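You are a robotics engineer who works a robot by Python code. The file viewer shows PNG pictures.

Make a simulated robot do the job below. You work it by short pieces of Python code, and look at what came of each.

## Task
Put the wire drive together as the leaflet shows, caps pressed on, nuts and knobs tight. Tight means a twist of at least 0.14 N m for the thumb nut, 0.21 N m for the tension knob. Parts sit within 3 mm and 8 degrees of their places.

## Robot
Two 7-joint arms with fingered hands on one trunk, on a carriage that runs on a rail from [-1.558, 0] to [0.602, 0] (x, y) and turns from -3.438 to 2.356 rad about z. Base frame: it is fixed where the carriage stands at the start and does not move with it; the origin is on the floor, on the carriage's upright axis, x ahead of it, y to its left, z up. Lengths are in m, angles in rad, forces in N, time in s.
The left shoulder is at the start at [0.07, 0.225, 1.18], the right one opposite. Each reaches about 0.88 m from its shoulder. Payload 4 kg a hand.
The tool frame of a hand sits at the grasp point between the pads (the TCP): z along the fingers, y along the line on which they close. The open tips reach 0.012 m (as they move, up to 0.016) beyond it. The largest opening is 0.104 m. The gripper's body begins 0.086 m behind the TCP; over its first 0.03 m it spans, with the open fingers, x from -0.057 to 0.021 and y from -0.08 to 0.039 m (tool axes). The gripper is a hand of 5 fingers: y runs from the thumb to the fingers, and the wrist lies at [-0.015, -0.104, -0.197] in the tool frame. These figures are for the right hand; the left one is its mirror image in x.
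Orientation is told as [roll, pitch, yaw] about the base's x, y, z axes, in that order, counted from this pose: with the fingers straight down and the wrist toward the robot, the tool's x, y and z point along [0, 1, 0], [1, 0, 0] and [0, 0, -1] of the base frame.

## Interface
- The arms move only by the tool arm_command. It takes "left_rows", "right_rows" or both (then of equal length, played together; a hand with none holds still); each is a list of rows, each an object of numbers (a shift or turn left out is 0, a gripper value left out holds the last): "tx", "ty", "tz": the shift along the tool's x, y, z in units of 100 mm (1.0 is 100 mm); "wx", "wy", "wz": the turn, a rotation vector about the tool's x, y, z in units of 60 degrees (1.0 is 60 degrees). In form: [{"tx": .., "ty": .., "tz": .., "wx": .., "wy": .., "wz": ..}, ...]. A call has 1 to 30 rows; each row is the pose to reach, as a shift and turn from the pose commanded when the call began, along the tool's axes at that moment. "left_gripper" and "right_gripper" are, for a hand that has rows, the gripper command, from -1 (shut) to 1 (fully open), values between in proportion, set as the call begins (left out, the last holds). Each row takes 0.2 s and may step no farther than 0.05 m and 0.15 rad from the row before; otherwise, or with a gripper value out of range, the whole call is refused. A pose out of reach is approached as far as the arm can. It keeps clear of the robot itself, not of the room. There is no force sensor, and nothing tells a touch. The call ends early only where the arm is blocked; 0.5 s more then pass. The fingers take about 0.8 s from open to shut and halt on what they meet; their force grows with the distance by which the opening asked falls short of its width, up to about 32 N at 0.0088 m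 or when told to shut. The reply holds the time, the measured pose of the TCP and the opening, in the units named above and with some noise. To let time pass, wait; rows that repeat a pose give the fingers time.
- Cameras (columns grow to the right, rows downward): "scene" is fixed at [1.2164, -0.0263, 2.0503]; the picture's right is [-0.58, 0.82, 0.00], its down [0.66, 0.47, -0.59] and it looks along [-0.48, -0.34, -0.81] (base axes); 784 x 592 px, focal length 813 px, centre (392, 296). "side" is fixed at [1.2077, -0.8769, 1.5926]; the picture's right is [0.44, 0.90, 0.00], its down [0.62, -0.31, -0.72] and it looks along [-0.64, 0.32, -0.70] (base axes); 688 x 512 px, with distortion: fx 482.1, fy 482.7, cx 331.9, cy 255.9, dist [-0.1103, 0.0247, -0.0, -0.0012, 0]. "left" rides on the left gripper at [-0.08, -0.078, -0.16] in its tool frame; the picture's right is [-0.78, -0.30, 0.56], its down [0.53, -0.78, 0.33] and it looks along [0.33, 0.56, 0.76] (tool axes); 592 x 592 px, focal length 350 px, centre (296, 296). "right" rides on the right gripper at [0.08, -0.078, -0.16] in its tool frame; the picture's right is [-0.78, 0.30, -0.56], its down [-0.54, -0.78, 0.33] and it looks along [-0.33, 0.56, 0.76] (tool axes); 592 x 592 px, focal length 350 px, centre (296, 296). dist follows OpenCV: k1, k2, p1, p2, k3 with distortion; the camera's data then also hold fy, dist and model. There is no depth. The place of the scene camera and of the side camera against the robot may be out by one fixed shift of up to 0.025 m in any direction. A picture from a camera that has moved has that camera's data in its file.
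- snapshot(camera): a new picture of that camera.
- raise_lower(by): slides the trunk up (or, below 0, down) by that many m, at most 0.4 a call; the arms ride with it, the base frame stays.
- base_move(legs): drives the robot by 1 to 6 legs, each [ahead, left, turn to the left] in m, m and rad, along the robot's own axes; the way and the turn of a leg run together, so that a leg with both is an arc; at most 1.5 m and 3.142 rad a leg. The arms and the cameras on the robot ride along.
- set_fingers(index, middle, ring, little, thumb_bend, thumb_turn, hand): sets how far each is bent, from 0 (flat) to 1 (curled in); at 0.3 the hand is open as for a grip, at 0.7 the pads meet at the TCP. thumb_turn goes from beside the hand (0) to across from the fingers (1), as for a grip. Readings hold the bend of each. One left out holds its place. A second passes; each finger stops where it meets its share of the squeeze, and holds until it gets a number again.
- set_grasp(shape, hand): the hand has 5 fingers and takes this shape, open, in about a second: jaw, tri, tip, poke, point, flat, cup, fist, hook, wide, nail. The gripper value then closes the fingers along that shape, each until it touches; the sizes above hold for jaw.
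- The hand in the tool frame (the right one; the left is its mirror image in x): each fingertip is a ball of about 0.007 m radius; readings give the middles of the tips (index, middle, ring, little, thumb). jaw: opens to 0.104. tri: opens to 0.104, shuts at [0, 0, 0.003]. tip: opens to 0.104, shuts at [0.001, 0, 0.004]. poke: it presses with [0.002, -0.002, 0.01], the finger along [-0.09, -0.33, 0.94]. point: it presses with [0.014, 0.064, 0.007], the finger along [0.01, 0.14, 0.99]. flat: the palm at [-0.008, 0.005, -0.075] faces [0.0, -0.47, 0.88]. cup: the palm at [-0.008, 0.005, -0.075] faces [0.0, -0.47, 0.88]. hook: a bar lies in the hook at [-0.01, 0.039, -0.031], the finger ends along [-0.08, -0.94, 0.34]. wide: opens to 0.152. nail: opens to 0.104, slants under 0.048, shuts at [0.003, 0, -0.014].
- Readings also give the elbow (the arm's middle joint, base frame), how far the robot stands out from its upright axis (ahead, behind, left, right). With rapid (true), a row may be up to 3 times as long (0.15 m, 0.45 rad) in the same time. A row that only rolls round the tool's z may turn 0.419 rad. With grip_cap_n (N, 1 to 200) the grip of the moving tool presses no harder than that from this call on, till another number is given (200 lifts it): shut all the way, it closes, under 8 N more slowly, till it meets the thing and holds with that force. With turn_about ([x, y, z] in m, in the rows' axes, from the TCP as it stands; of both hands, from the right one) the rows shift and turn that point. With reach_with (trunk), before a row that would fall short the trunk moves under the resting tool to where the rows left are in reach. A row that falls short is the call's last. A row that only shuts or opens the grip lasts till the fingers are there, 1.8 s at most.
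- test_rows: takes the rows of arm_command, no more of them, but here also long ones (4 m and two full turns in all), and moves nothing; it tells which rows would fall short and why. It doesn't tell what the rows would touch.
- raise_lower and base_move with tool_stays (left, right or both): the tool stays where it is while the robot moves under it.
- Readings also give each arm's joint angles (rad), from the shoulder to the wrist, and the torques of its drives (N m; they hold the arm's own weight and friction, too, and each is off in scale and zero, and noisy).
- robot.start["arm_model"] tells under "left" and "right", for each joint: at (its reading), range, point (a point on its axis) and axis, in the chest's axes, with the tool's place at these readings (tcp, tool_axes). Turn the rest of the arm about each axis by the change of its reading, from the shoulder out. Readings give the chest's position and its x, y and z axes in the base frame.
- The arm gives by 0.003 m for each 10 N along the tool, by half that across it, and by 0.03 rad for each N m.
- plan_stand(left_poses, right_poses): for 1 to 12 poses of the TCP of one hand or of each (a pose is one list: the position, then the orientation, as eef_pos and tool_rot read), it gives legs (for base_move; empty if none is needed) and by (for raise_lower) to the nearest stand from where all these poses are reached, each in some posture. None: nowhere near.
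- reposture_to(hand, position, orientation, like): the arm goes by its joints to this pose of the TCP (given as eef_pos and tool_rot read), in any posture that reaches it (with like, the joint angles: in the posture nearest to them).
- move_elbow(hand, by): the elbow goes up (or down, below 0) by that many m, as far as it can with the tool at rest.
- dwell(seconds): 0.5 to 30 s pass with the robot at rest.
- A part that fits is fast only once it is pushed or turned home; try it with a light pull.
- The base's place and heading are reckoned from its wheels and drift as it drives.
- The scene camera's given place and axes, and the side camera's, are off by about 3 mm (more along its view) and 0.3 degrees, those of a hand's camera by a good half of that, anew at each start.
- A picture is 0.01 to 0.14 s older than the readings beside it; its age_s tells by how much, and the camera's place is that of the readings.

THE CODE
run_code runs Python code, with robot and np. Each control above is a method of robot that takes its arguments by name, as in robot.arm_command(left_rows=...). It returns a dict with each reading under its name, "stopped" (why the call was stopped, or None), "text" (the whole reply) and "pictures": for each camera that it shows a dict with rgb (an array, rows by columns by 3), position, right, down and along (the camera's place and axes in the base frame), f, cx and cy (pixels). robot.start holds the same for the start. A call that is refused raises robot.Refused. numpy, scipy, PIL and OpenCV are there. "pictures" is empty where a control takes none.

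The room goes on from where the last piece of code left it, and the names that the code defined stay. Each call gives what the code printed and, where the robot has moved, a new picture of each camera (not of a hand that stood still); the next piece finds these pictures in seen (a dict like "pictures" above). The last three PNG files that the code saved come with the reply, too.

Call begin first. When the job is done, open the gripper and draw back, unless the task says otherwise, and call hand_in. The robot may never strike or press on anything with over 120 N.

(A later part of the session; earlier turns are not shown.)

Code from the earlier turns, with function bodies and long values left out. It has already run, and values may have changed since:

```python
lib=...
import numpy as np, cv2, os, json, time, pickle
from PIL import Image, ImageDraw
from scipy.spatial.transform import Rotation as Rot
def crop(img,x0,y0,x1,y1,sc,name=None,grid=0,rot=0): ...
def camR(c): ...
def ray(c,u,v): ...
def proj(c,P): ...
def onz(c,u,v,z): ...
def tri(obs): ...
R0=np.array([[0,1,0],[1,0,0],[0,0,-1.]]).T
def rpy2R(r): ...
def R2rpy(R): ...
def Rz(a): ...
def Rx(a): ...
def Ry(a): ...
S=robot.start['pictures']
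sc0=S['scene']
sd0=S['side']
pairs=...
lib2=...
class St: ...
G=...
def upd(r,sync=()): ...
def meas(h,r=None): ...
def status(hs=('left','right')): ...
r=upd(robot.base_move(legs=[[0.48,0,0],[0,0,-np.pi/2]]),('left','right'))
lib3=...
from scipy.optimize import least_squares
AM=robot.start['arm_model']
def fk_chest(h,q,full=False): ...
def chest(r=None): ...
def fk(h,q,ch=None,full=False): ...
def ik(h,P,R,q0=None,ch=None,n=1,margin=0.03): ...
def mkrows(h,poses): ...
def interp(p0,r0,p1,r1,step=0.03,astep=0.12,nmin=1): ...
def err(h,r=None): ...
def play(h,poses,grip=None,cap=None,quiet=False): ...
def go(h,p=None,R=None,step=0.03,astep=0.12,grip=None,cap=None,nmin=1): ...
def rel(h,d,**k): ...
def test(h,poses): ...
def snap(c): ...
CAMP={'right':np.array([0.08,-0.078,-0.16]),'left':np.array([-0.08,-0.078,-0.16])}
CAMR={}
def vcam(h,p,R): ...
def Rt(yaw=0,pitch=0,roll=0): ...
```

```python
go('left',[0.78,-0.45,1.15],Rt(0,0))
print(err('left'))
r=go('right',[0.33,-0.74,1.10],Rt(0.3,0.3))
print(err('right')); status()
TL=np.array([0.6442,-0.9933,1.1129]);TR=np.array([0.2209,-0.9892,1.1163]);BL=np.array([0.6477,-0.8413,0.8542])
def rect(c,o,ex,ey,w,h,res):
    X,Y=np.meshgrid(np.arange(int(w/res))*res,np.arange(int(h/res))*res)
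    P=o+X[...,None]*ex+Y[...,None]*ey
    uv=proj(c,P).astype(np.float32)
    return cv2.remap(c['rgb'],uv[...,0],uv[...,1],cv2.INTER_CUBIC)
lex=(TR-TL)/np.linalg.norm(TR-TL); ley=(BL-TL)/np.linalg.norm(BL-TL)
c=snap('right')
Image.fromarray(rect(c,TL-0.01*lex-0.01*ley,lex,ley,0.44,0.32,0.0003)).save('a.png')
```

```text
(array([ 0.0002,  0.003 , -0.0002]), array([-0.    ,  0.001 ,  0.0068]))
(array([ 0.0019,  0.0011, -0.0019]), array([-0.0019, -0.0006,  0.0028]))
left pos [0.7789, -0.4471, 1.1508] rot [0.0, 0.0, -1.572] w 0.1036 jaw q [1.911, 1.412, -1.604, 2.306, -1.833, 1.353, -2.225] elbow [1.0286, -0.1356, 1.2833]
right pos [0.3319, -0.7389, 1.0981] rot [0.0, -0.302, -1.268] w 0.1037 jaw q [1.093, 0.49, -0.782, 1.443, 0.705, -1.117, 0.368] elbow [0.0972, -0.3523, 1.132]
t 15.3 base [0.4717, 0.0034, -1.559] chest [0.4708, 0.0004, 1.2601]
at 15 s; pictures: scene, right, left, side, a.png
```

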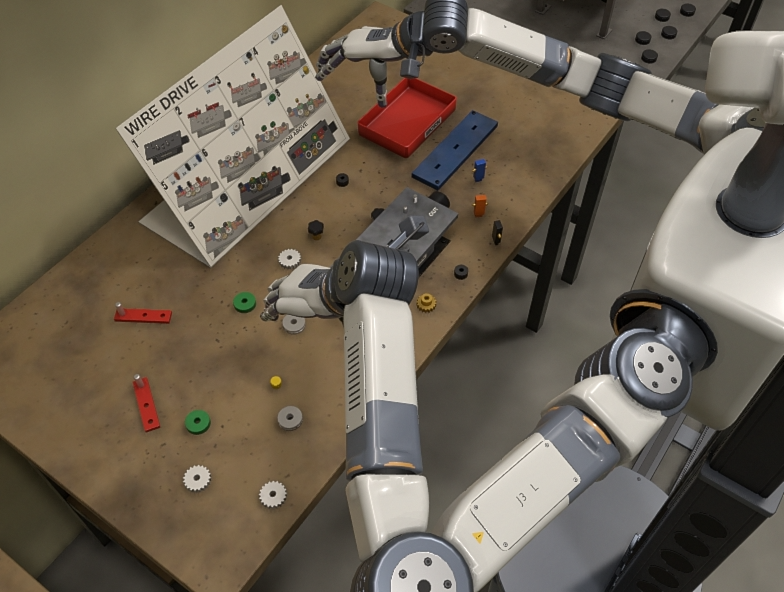

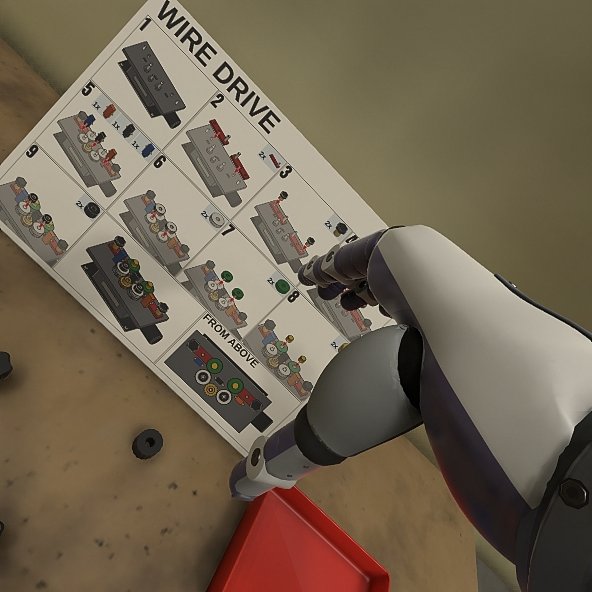

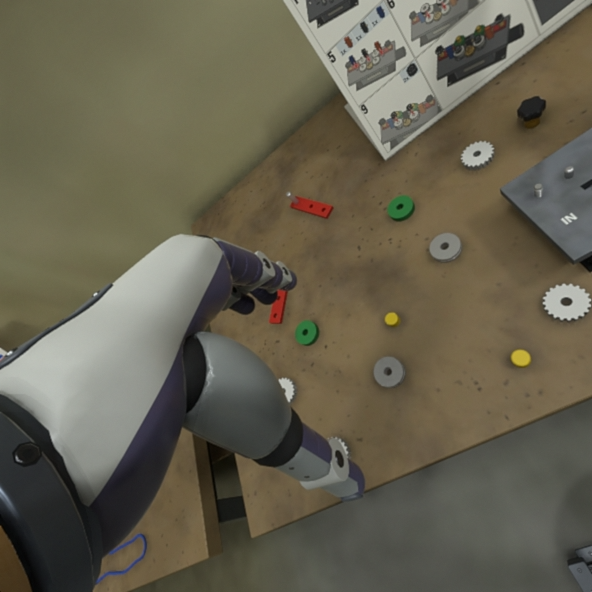

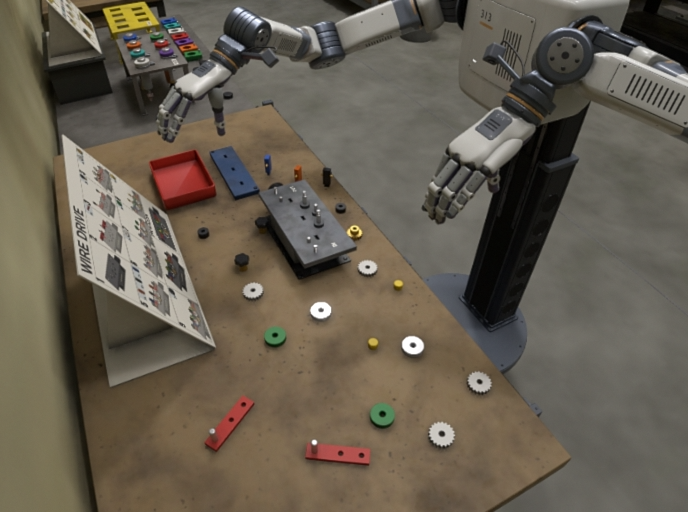

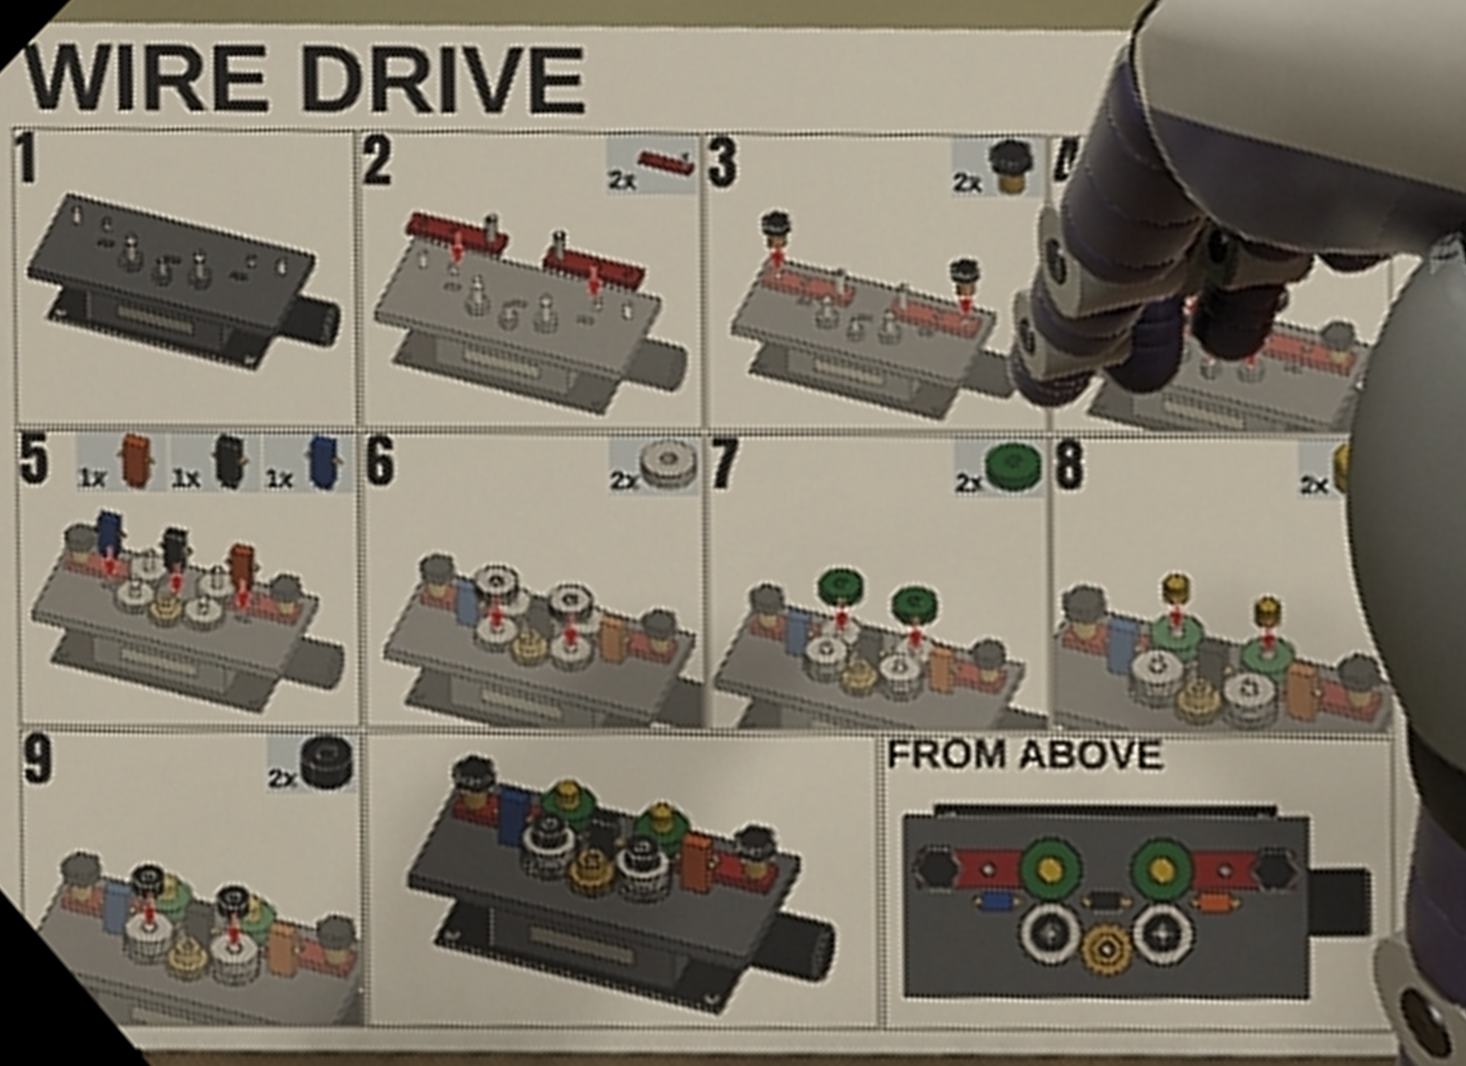

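```python
PIC={}
PIC['l0']=c
r=go('right',[0.20,-0.79,1.06],Rt(0.3,0.2))
c=snap('right'); PIC['l1']=c
Image.fromarray(rect(c,TL+0.2*lex+0.03*ley,lex,ley,0.23,0.28,0.00022)).save('a.png')
r=go('right',[0.36,-0.79,1.04],Rt(0.3,0.1))
c=snap('right'); PIC['l2']=c
Image.fromarray(rect(c,TL-0.01*lex+0.03*ley,lex,ley,0.27,0.28,0.00022)).save('b.png')
status()
```

```text
left pos [0.7789, -0.4475, 1.1503] rot [0.0, 0.0, -1.572] w 0.1036 jaw q [1.908, 1.414, -1.607, 2.307, -1.838, 1.347, -2.224] elbow [1.0319, -0.1328, 1.2848]
right pos [0.3617, -0.792, 1.0403] rot [-0.002, -0.1, -1.269] w 0.1037 jaw q [1.229, 0.236, -0.853, 0.902, 0.771, -1.077, 0.182] elbow [0.1832, -0.3889, 1.1622]
t 18.6 base [0.4717, 0.0034, -1.559] chest [0.4712, -0.0003, 1.2612]
at 19 s; pictures: scene, right, side, a.png, b.png
```

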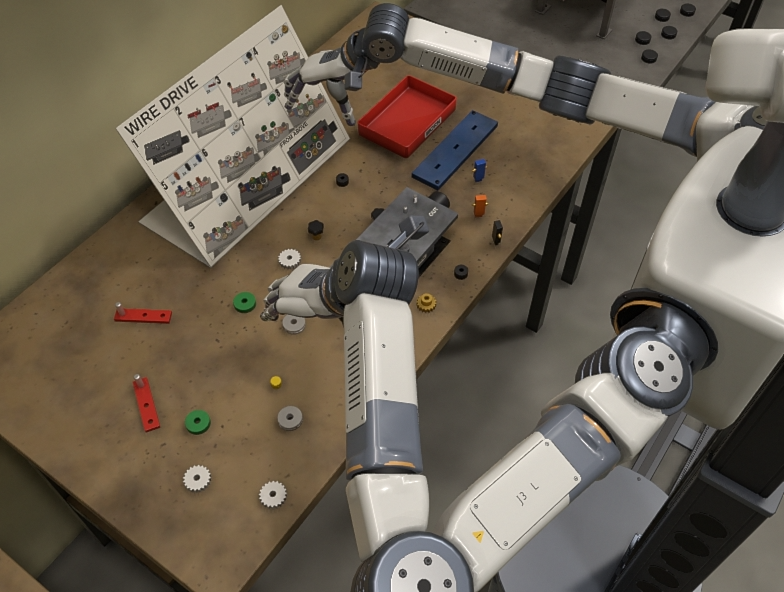

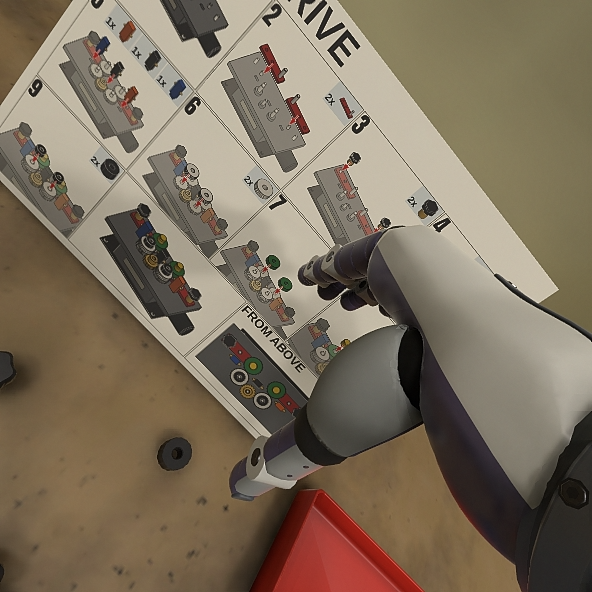

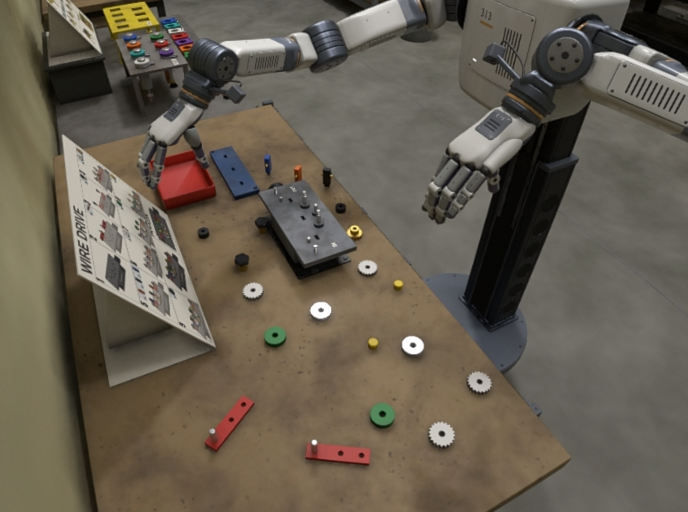

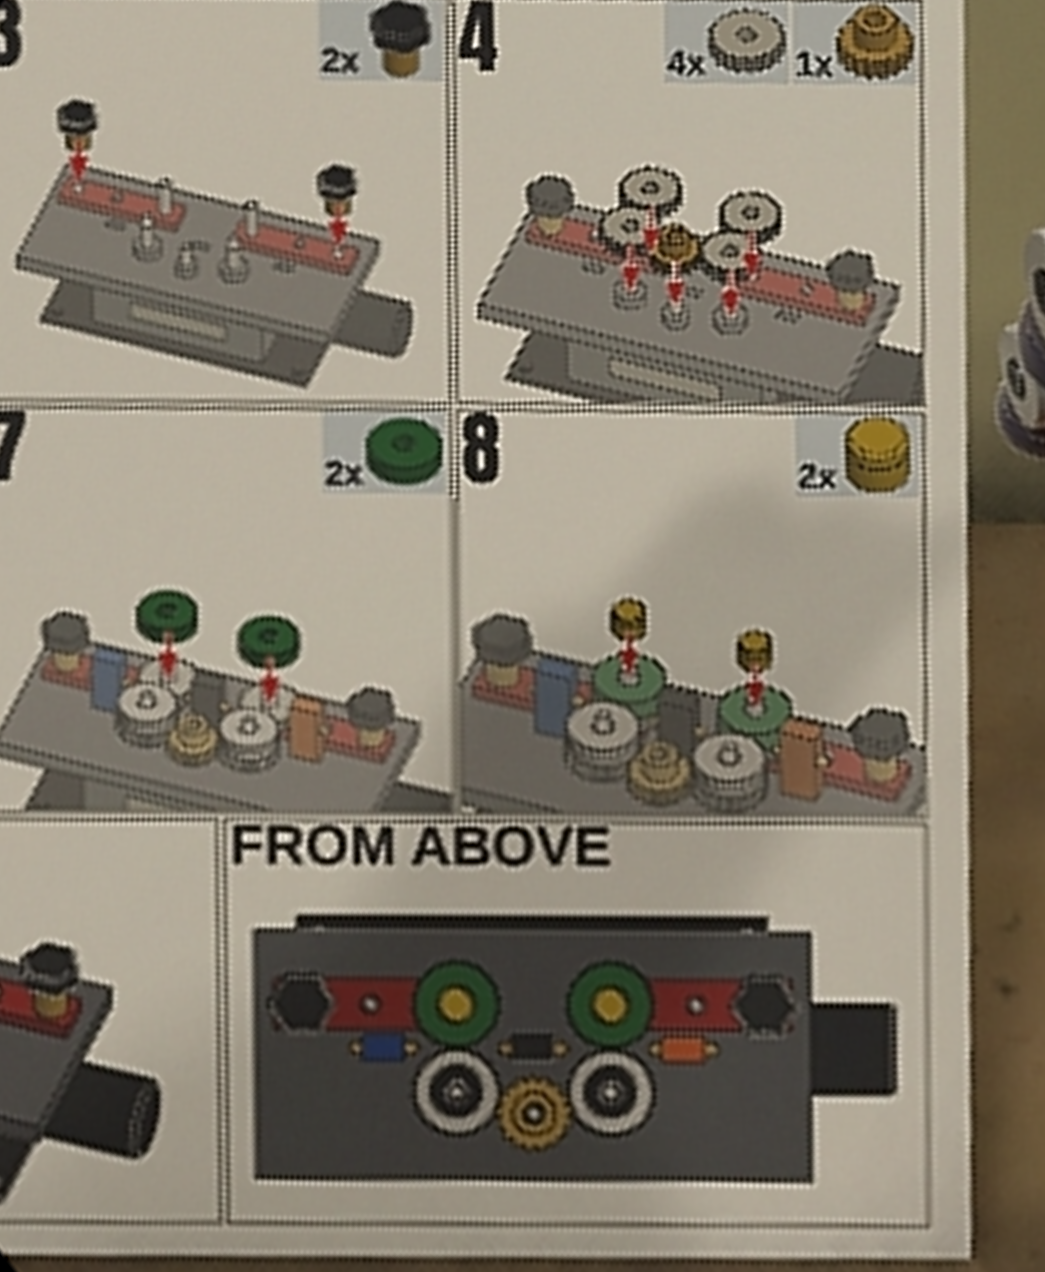

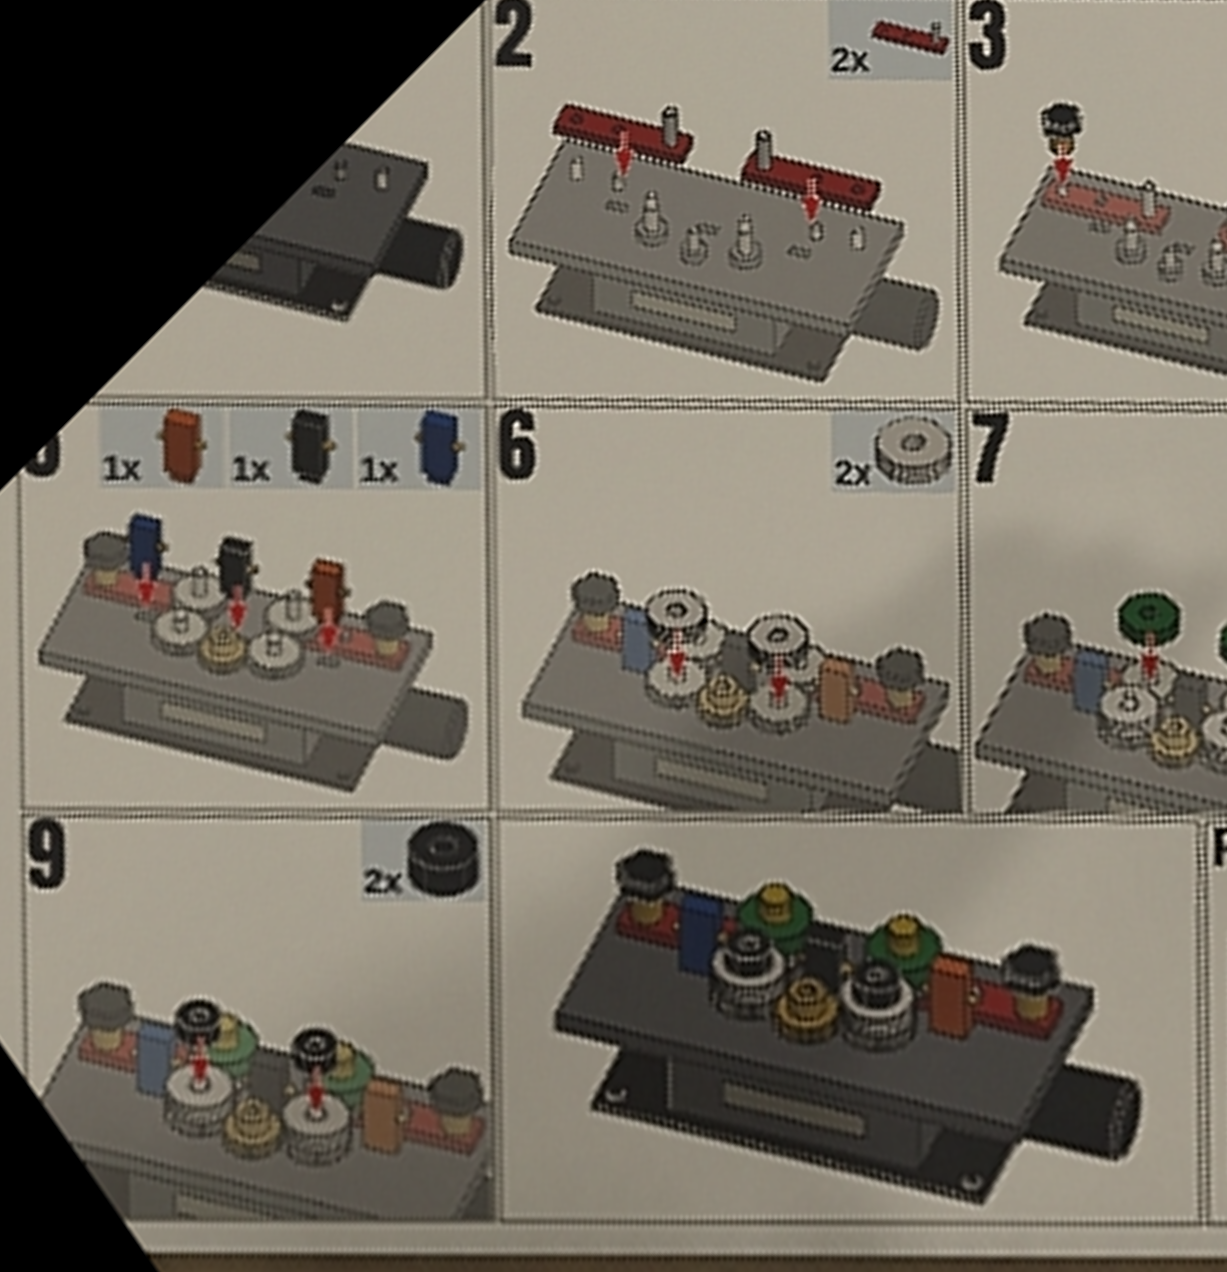

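```python
r=go('right',[0.38,-0.66,1.06],Rt(0.0,0.0))
r=go('right',[0.40,-0.60,0.99],Rt(0.0,0.0))
print(G.cmd['right'])
L=[]
for i in range(8):
    rr=robot.snapshot(camera='right'); c=rr['pictures']['right']
    if i==0: print(rr.keys()); print(rr['text'])
    L.append((rr,c))
    print(rr.get('time'),c['position'],c['along'],c['right'],rr.get('right_eef_pos'),rr.get('right_tool_rot'),rr.get('right_joint angles'),rr.get('right_joint torques'))
ims=np.array([c['rgb'] for _,c in L],float); print(ims.std(0).mean())
Image.fromarray(ims.mean(0).astype(np.uint8)).resize((1184,1184),Image.BICUBIC).save('a.png')
```

```text
(array([ 0.4 , -0.6 ,  0.99]), array([[ 1.,  0., -0.],
       [ 0., -1., -0.],
       [ 0., -0., -1.]]))
dict_keys(['stopped', 'text', 'taken', 'pictures'])
taken
None [ 0.4809 -0.5221  1.1529] [-0.3337 -0.5573 -0.7604] [-0.7761 -0.2954  0.5571] None None None None
None [ 0.4809 -0.5221  1.1529] [-0.3337 -0.5573 -0.7604] [-0.7761 -0.2954  0.5571] None None None None
None [ 0.4809 -0.5221  1.1529] [-0.3337 -0.5573 -0.7604] [-0.7761 -0.2954  0.5571] None None None None
None [ 0.4809 -0.5221  1.1529] [-0.3337 -0.5573 -0.7604] [-0.7761 -0.2954  0.5571] None None None None
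None [ 0.4809 -0.5221  1.1529] [-0.3337 -0.5573 -0.7604] [-0.7761 -0.2954  0.5571] None None None None
None [ 0.4809 -0.5221  1.1529] [-0.3337 -0.5573 -0.7604] [-0.7761 -0.2954  0.5571] None None None None
None [ 0.4809 -0.5221  1.1529] [-0.3337 -0.5573 -0.7604] [-0.7761 -0.2954  0.5571] None None None None
None [ 0.4809 -0.5221  1.1529] [-0.3337 -0.5573 -0.7604] [-0.7761 -0.2954  0.5571] None None None None
3.455713572117174
at 22 s; pictures: scene, right, side, a.png
```

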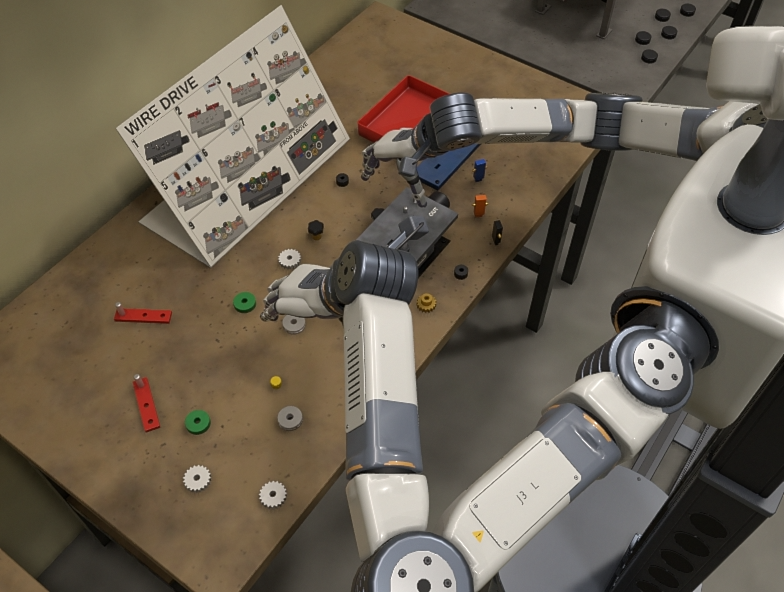

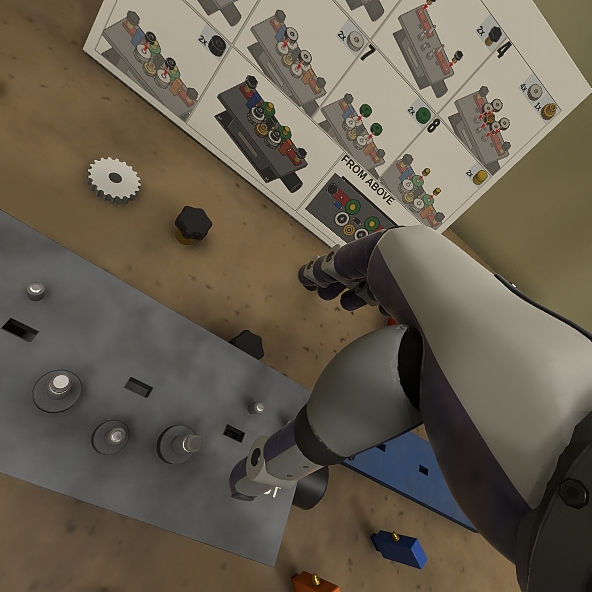

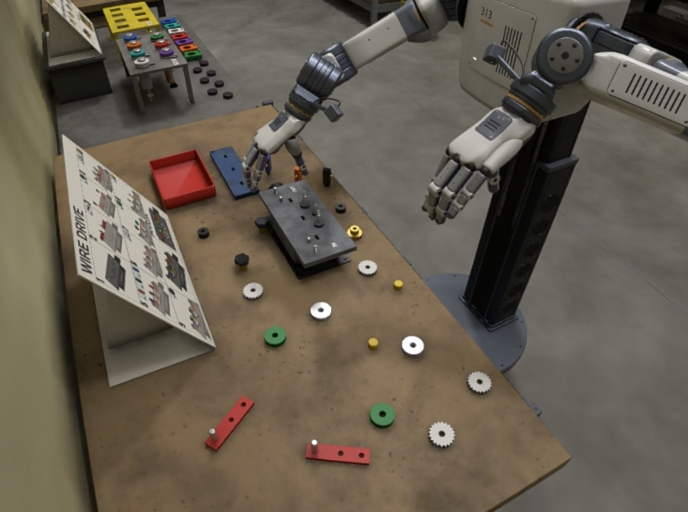

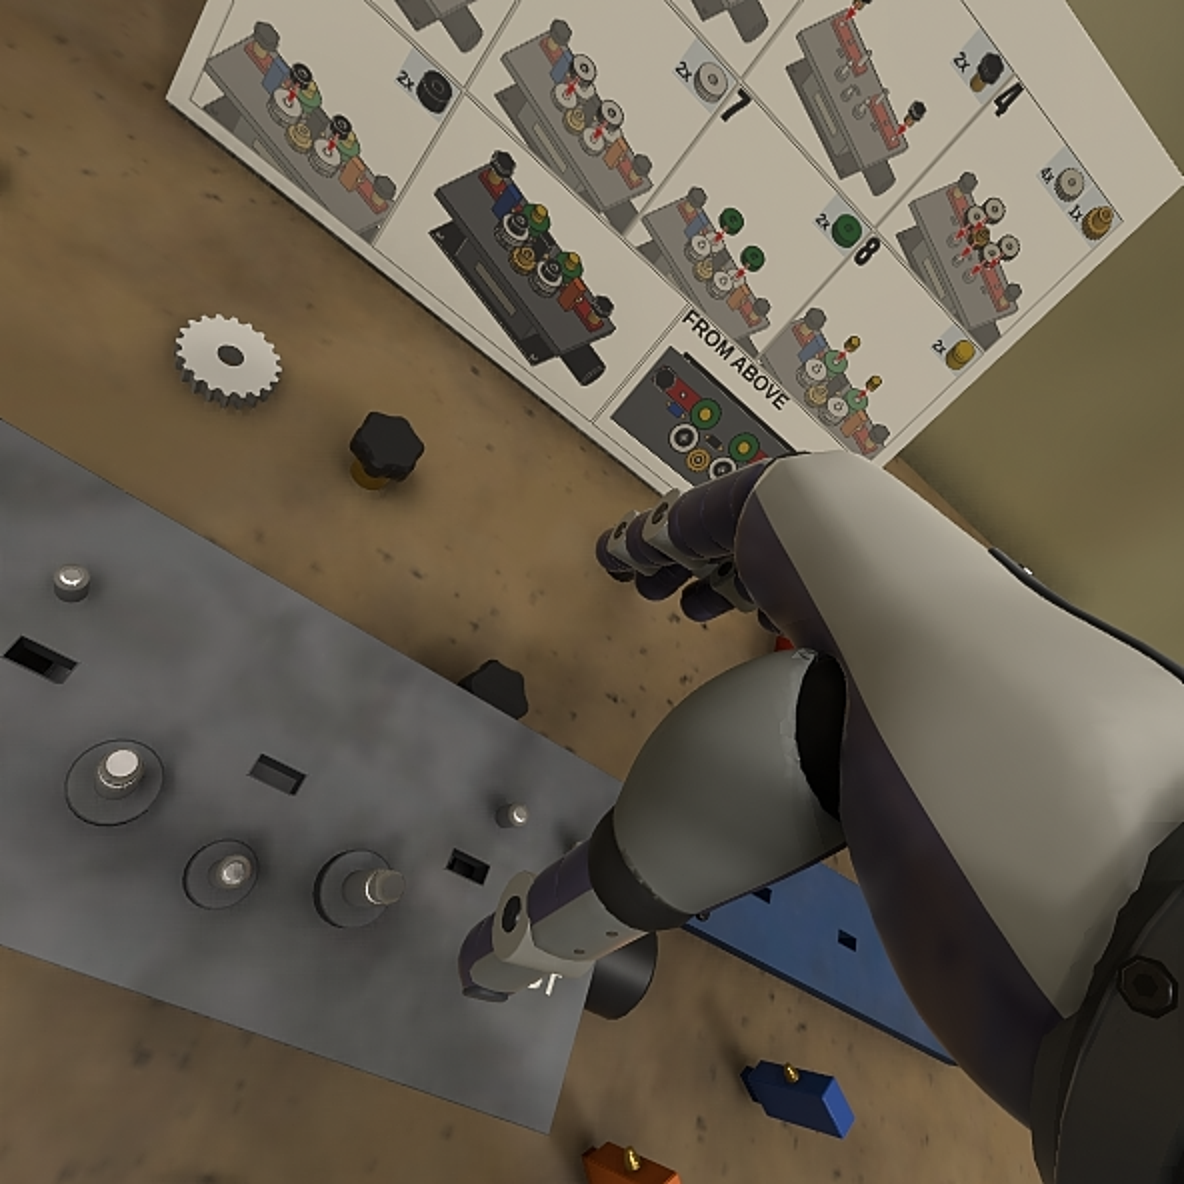

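```python
for i in range(8):
    t0=time.time()
    rr=upd(robot.dwell(seconds=0.5)); t1=time.time(); c=robot.snapshot(camera='right')['pictures']['right']
    print(rr['time'],c['position'],c['along'],c['right'],rr['right_eef_pos'],rr['right_tool_rot'],rr['right_joint torques'],round(t1-t0,2),round(time.time()-t1,2))
rr=robot.arm_command(right_rows=[{}]); print(rr['text']); print(rr['pictures'].keys()); c=rr['pictures']['right']; print({k:v for k,v in c.items() if k!='rgb'})
print(open('now.json').read()[:1500]); print(os.listdir('pics')[:20])
```

```text
22.6 [ 0.4809 -0.5223  1.1534] [-0.3334 -0.5569 -0.7608] [-0.7763 -0.2958  0.5567] [0.4009, -0.5996, 0.992] [0.001, -0.001, -1.569] [15.84, -0.43, 6.91, 4.23, -0.65, 0.48, -0.02] 0.42 1.26
23.1 [ 0.4795 -0.5213  1.1516] [-0.3344 -0.5595 -0.7584] [-0.7758 -0.2934  0.5586] [0.401, -0.5996, 0.9921] [0.001, -0.003, -1.569] [15.47, -0.15, 6.83, 4.43, -0.67, 0.48, 0.0] 0.37 1.01
23.6 [ 0.4795 -0.5213  1.1516] [-0.3344 -0.5595 -0.7584] [-0.7758 -0.2935  0.5586] [0.401, -0.5996, 0.9921] [0.001, -0.003, -1.569] [15.43, 0.06, 6.83, 4.34, -0.67, 0.48, -0.01] 0.4 1.04
24.1 [ 0.4795 -0.5213  1.1516] [-0.3345 -0.5594 -0.7584] [-0.7757 -0.2935  0.5586] [0.401, -0.5996, 0.9921] [0.001, -0.001, -1.569] [15.55, 0.1, 6.86, 4.32, -0.69, 0.49, -0.01] 0.4 0.99
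24.6 [ 0.4795 -0.5213  1.1516] [-0.3345 -0.5594 -0.7584] [-0.7757 -0.2934  0.5587] [0.4009, -0.5996, 0.9921] [0.001, -0.001, -1.569] [15.49, 0.08, 6.95, 4.34, -0.68, 0.47, -0.03] 0.4 0.87
25.1 [ 0.4795 -0.5213  1.1516] [-0.3345 -0.5594 -0.7584] [-0.7757 -0.2935  0.5587] [0.4009, -0.5996, 0.9921] [0.001, -0.001, -1.569] [15.48, -0.04, 6.78, 4.36, -0.69, 0.49, -0.01] 0.36 0.94
25.6 [ 0.4795 -0.5213  1.1516] [-0.3345 -0.5594 -0.7584] [-0.7758 -0.2935  0.5586] [0.401, -0.5996, 0.9921] [0.001, -0.001, -1.569] [15.48, -0.14, 6.89, 4.34, -0.68, 0.49, -0.01] 0.43 0.87
26.1 [ 0.4795 -0.5213  1.1516] [-0.3345 -0.5594 -0.7584] [-0.7757 -0.2935  0.5586] [0.401, -0.5996, 0.9921] [0.001, -0.001, -1.569] [15.49, 0.02, 6.85, 4.33, -0.66, 0.49, -0.01] 0.36 0.88
time: 27.0
left_eef_pos: [0.7796, -0.4472, 1.1499]
left_tool_rot: [0.0, 0.0, -1.572]
left_gripper_width: 0.1036
left_shape: jaw
left_bend: [0.3, 0.3, 0.3, 0.3, 0.3, 0.97]
left_fingertips: [[-0.0059, 0.0574, 0.003], [0.0107, 0.0588, 0.0037], [0.0281, 0.0598, -0.0007], [0.0429, 0.057, -0.0183], [0.0002, -0.0596, 0.0025]]
left_joint angles: [1.892, 1.415, -1.604, 2.311, -1.847, 1.342, -2.222]
left_joint torques: [10.17, -4.45, 8.65, -0.69, -0.39, -0.49, -0.03]
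left_elbow: [1.0309, -0.1364, 1.2851]
right_eef_pos: [0.401, -0.5995, 0.9911]
right_tool_rot: [0.001, -0.001, -1.569]
right_gripper_width: 0.1037
right_shape: jaw
right_bend: [0.3, 0.3, 0.3, 0.3, 0.3, 0.97]
right_fingertips: [[0.0059, 0.0579, 0.0033], [-0.0114, 0.0587, 0.0036], [-0.0283, 0.0594, -0.0004], [-0.0428, 0.0561, -0.0184], [-0.0002, -0.0595, 0.0014]]
right_joint angles: [0.93, 0.41, -0.967, 1.759, 0.461, -1.585, 0.96]
right_joint torques: [15.18, 0.23, 6.73, 4.09, -0.76, 0.57, 0.01]
right_elbow: [0.1286, -0.3365, 1.0849]
right joints allow a turn about the tool's z of: [0.698, -2.967]
trunk travel left (down, up): [-0.76, 0.18]
robot x, y, heading: [0.4717, 0.0034, -1.559]
stands out: [0.675, 0.228, 0.626, 2.25]
chest position: [0.4711, 0.0002, 1.2641]
chest axes: [[0.0077, -1.0, 0.0], [1.0, 0.0077, 0.0], [0.0, 0.0, 1.0]]
dict_keys([])
Traceback (most recent call last):
  File "code8", line 6, in <module>
    rr=robot.arm_command(right_rows=[{}]); print(rr['text']); print(rr['pictures'].keys()); c=rr['pictures']['right']; print({k:v for k,v in c.items() if k!='rgb'})
                                                                                              ~~~~~~~~~~~~~~^^^^^^^^^
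KeyError: 'right'
at 27 s; pictures: scene, side
```

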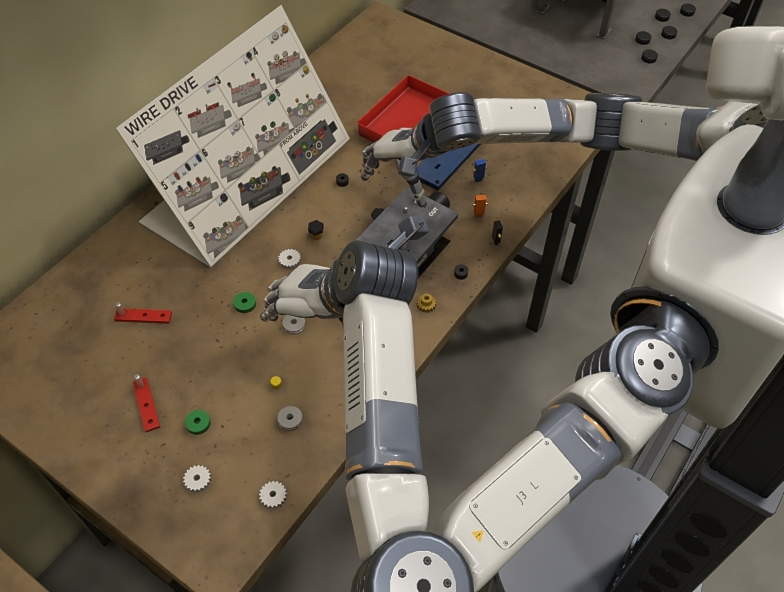

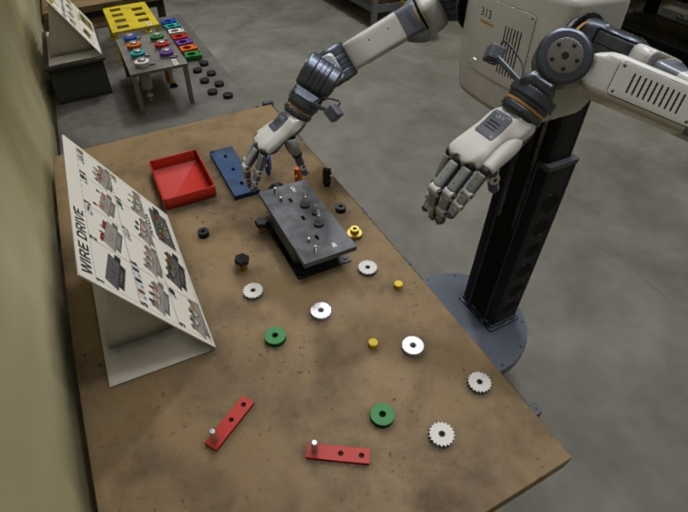

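```python
upd(rr)
lib4 = r'''
def viewpose(h,target,R,px=(190,330),dist=0.25):
    d=np.array([(px[0]-296)/349.6,(px[1]-296)/349.6,1.]); d/=np.linalg.norm(d)
    return np.array(target)-R@(CAMR[h]@d*dist)-R@CAMP[h]
def handpts(h,p,R):
    s=1 if h=='right' else -1
    pts=np.array([[x*s,y,z] for x in(-0.058,0.024) for y in(-0.068,0.074) for z in(-0.129,0.012)]+[[0.1*s,-0.09,-0.15],[-0.015*s,-0.104,-0.197]])
    return p+pts@R.T
def clear(h,p,R):
    P=handpts(h,p,R); return round(P[:,2].min(),3), round((P@np.array([0,0.868,0.497])+0.3055).min(),3)
def shot(c,n=2):
    cs=[robot.snapshot(camera=c)['pictures'][c] for i in range(n)]
    o=dict(cs[-1]); o['rgb']=np.round(np.mean([x['rgb'] for x in cs],0)).astype(np.uint8); o['cam']=c
    o['rd']={k:v for k,v in G.last.items() if k not in('pictures','text')}
    if c in G.cmd: o['cmd']=G.cmd[c]
    return o
def sheet(ims,name,cols=3,sc=1):
    ims=[Image.fromarray(i) if isinstance(i,np.ndarray) else i for i in ims]
    w=max(i.width for i in ims);h=max(i.height for i in ims); rows=(len(ims)+cols-1)//cols
    S=Image.new('RGB',(w*min(cols,len(ims)),h*rows))
    for k,i in enumerate(ims): S.paste(i,((k%cols)*w,(k//cols)*h))
    if sc!=1: S=S.resize((int(S.width*sc),int(S.height*sc)),Image.LANCZOS)
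    S.save(name)
'''
open('lib4.py','w').write(lib4); exec(lib4)
VR=[((0.44,-0.58,0.91),Rt(0,0),(170,330),0.30),((0.37,-0.59,0.91),Rt(0,0.2),(190,330),0.25),((0.52,-0.59,0.91),Rt(0.3,0),(190,330),0.25),
((0.44,-0.58,0.91),Rt(0.7,0),(190,300),0.28),((0.44,-0.58,0.91),Rt(1.1,0.1),(190,300),0.28),((0.44,-0.58,0.91),Rt(1.3,0.4),(200,240),0.28),((0.44,-0.58,0.91),Rt(0.6,0.4),(200,240),0.28),
((0.42,-0.72,0.86),Rt(0.3,0),(190,330),0.30),((0.24,-0.50,0.88),Rt(0.3,0),(190,330),0.28),((0.24,-0.50,0.88),Rt(-0.3,0.1),(190,330),0.28),((0.42,-0.48,0.87),Rt(0,0),(190,330),0.30)]
for t,R,px,d in VR:
    p=viewpose('right',t,R,px,d); print(p,clear('right',p,R),[round(e,3) for e,q in ik('right',p,R)],ik('right',p,R)[0][1])
```

```text
[ 0.392  -0.5538  1.0286] (np.float64(1.017), np.float64(0.266)) [np.float64(0.0)] [ 0.9368  0.4588 -0.93    1.9586  0.5104 -1.7443  1.0121]
[ 0.3279 -0.5625  0.9742] (np.float64(0.949), np.float64(0.238)) [np.float64(0.0)] [ 0.7352  0.6911 -0.9522  2.0597  0.2817 -1.4227  1.048 ]
[ 0.4756 -0.5889  0.9784] (np.float64(0.966), np.float64(0.198)) [np.float64(0.0)] [ 0.9503  0.3082 -1.0332  1.6878  0.5281 -1.4457  0.7724]
[ 0.3737 -0.5787  0.9993] (np.float64(0.987), np.float64(0.212)) [np.float64(0.0)] [ 0.8966  0.6031 -0.8579  1.7879  0.9451 -1.2925  0.1961]
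[ 0.3707 -0.6007  0.9945] (np.float64(0.976), np.float64(0.202)) [np.float64(0.0)] [ 0.8963  0.588  -0.7941  1.5775  1.2951 -1.1935 -0.4258]
[ 0.3239 -0.619   0.9419] (np.float64(0.904), np.float64(0.18)) [np.float64(0.0)] [ 0.8281  0.6746 -0.8358  1.2736  1.9085 -1.0233 -1.1836]
[ 0.3261 -0.5351  0.9419] (np.float64(0.904), np.float64(0.237)) [np.float64(0.0)] [ 0.6384  1.0086 -1.0484  2.0504  0.4625 -0.5633  0.6681]
[ 0.3771 -0.6989  0.9742] (np.float64(0.962), np.float64(0.101)) [np.float64(0.0)] [ 1.0251  0.3703 -0.9177  1.3162  0.6978 -1.2151  0.4226]
[ 0.1965 -0.4869  0.9759] (np.float64(0.964), np.float64(0.286)) [np.float64(0.0)] [ 0.3566  1.0867 -0.4483  2.1624  0.8795 -1.1962  0.4743]
[ 0.2142 -0.4556  0.9728] (np.float64(0.954), np.float64(0.323)) [np.float64(0.0)] [ 0.5385  1.0539 -0.8377  2.3829  0.3676 -1.5876  1.3477]
[ 0.3852 -0.4472  0.9842] (np.float64(0.972), np.float64(0.336)) [np.float64(0.0)] [ 0.7727  0.5708 -1.0459  2.291   0.3995 -1.8273  1.209 ]
at 27 s; pictures: none, as the robot has not moved
```

```python
def safe_view(h,t,R,px,d,zmin=0.968):
    while True:
        p=viewpose(h,t,R,px,d)
        if clear(h,p,R)[0]>=zmin: return p
        d+=0.01
SV=[]
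for t,R,px,d in VR:
    p=safe_view('right',t,R,px,d)
    p0,R_=G.cmd['right']
    mid=(p0+p)/2; mid[2]=max(p0[2],p[2])+0.01
    a=interp(p0,R_,p,R,0.03,0.12,3)
    a=[(pp+np.array([0,0,0.02*np.sin(np.pi*(i+1)/len(a))]),rr) for i,(pp,rr) in enumerate(a)]
    play('right',a)
    if not G.ok: break
    SV.append(shot('right')); print(err('right'),G.last['right_joint angles'])
sheet([s['rgb'] for s in SV[:6]],'a.png'); sheet([s['rgb'] for s in SV[6:]],'b.png')
```

```text
(array([ 0.0016, -0.0012, -0.0005]), array([-0.003 , -0.001 ,  0.0008])) [0.941, 0.461, -0.937, 1.962, 0.51, -1.742, 1.019]
(array([-0.0004,  0.0014,  0.0012]), array([-0.    ,  0.002 ,  0.0024])) [0.759, 0.695, -0.934, 2.143, 0.314, -1.517, 1.052]
(array([ 0.0028, -0.0024,  0.001 ]), array([0.001 , 0.0035, 0.0008])) [0.974, 0.307, -1.044, 1.698, 0.545, -1.464, 0.784]
(array([ 0.0031,  0.0002, -0.0002]), array([-0.0035,  0.001 , -0.0022])) [0.932, 0.623, -0.916, 1.791, 0.956, -1.258, 0.23]
(array([ 0.0008, -0.0017, -0.0005]), array([ 0.0022,  0.0022, -0.0001])) [0.939, 0.613, -0.866, 1.571, 1.332, -1.15, -0.412]
(array([-0.    ,  0.0001,  0.0016]), array([ 0.0001, -0.0031,  0.0002])) [0.733, 0.836, -0.557, 1.384, 1.925, -1.251, -1.15]
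(array([-0.0003,  0.001 ,  0.0024]), array([-0.0039, -0.0049,  0.0026])) [0.047, 1.271, -0.387, 2.386, 0.663, -0.583, 0.538]
(array([-0.0007, -0.0015,  0.0013]), array([ 0.0017,  0.0047, -0.0002])) [0.983, 0.337, -0.812, 1.342, 0.639, -1.285, 0.375]
(array([ 0.0007, -0.0017,  0.0014]), array([-0.0043,  0.0039, -0.0022])) [0.405, 1.131, -0.489, 2.185, 0.904, -1.189, 0.511]
(array([ 0.0011, -0.001 ,  0.0037]), array([-0.0037, -0.002 ,  0.0001])) [0.386, 0.923, -0.592, 2.433, 0.337, -1.721, 1.192]
(array([ 0.002 , -0.0013,  0.0009]), array([ 0.002 , -0.    , -0.0032])) [0.637, 0.487, -0.897, 2.286, 0.298, -1.883, 1.058]
at 45 s; pictures: scene, right, side, a.png, b.png
```

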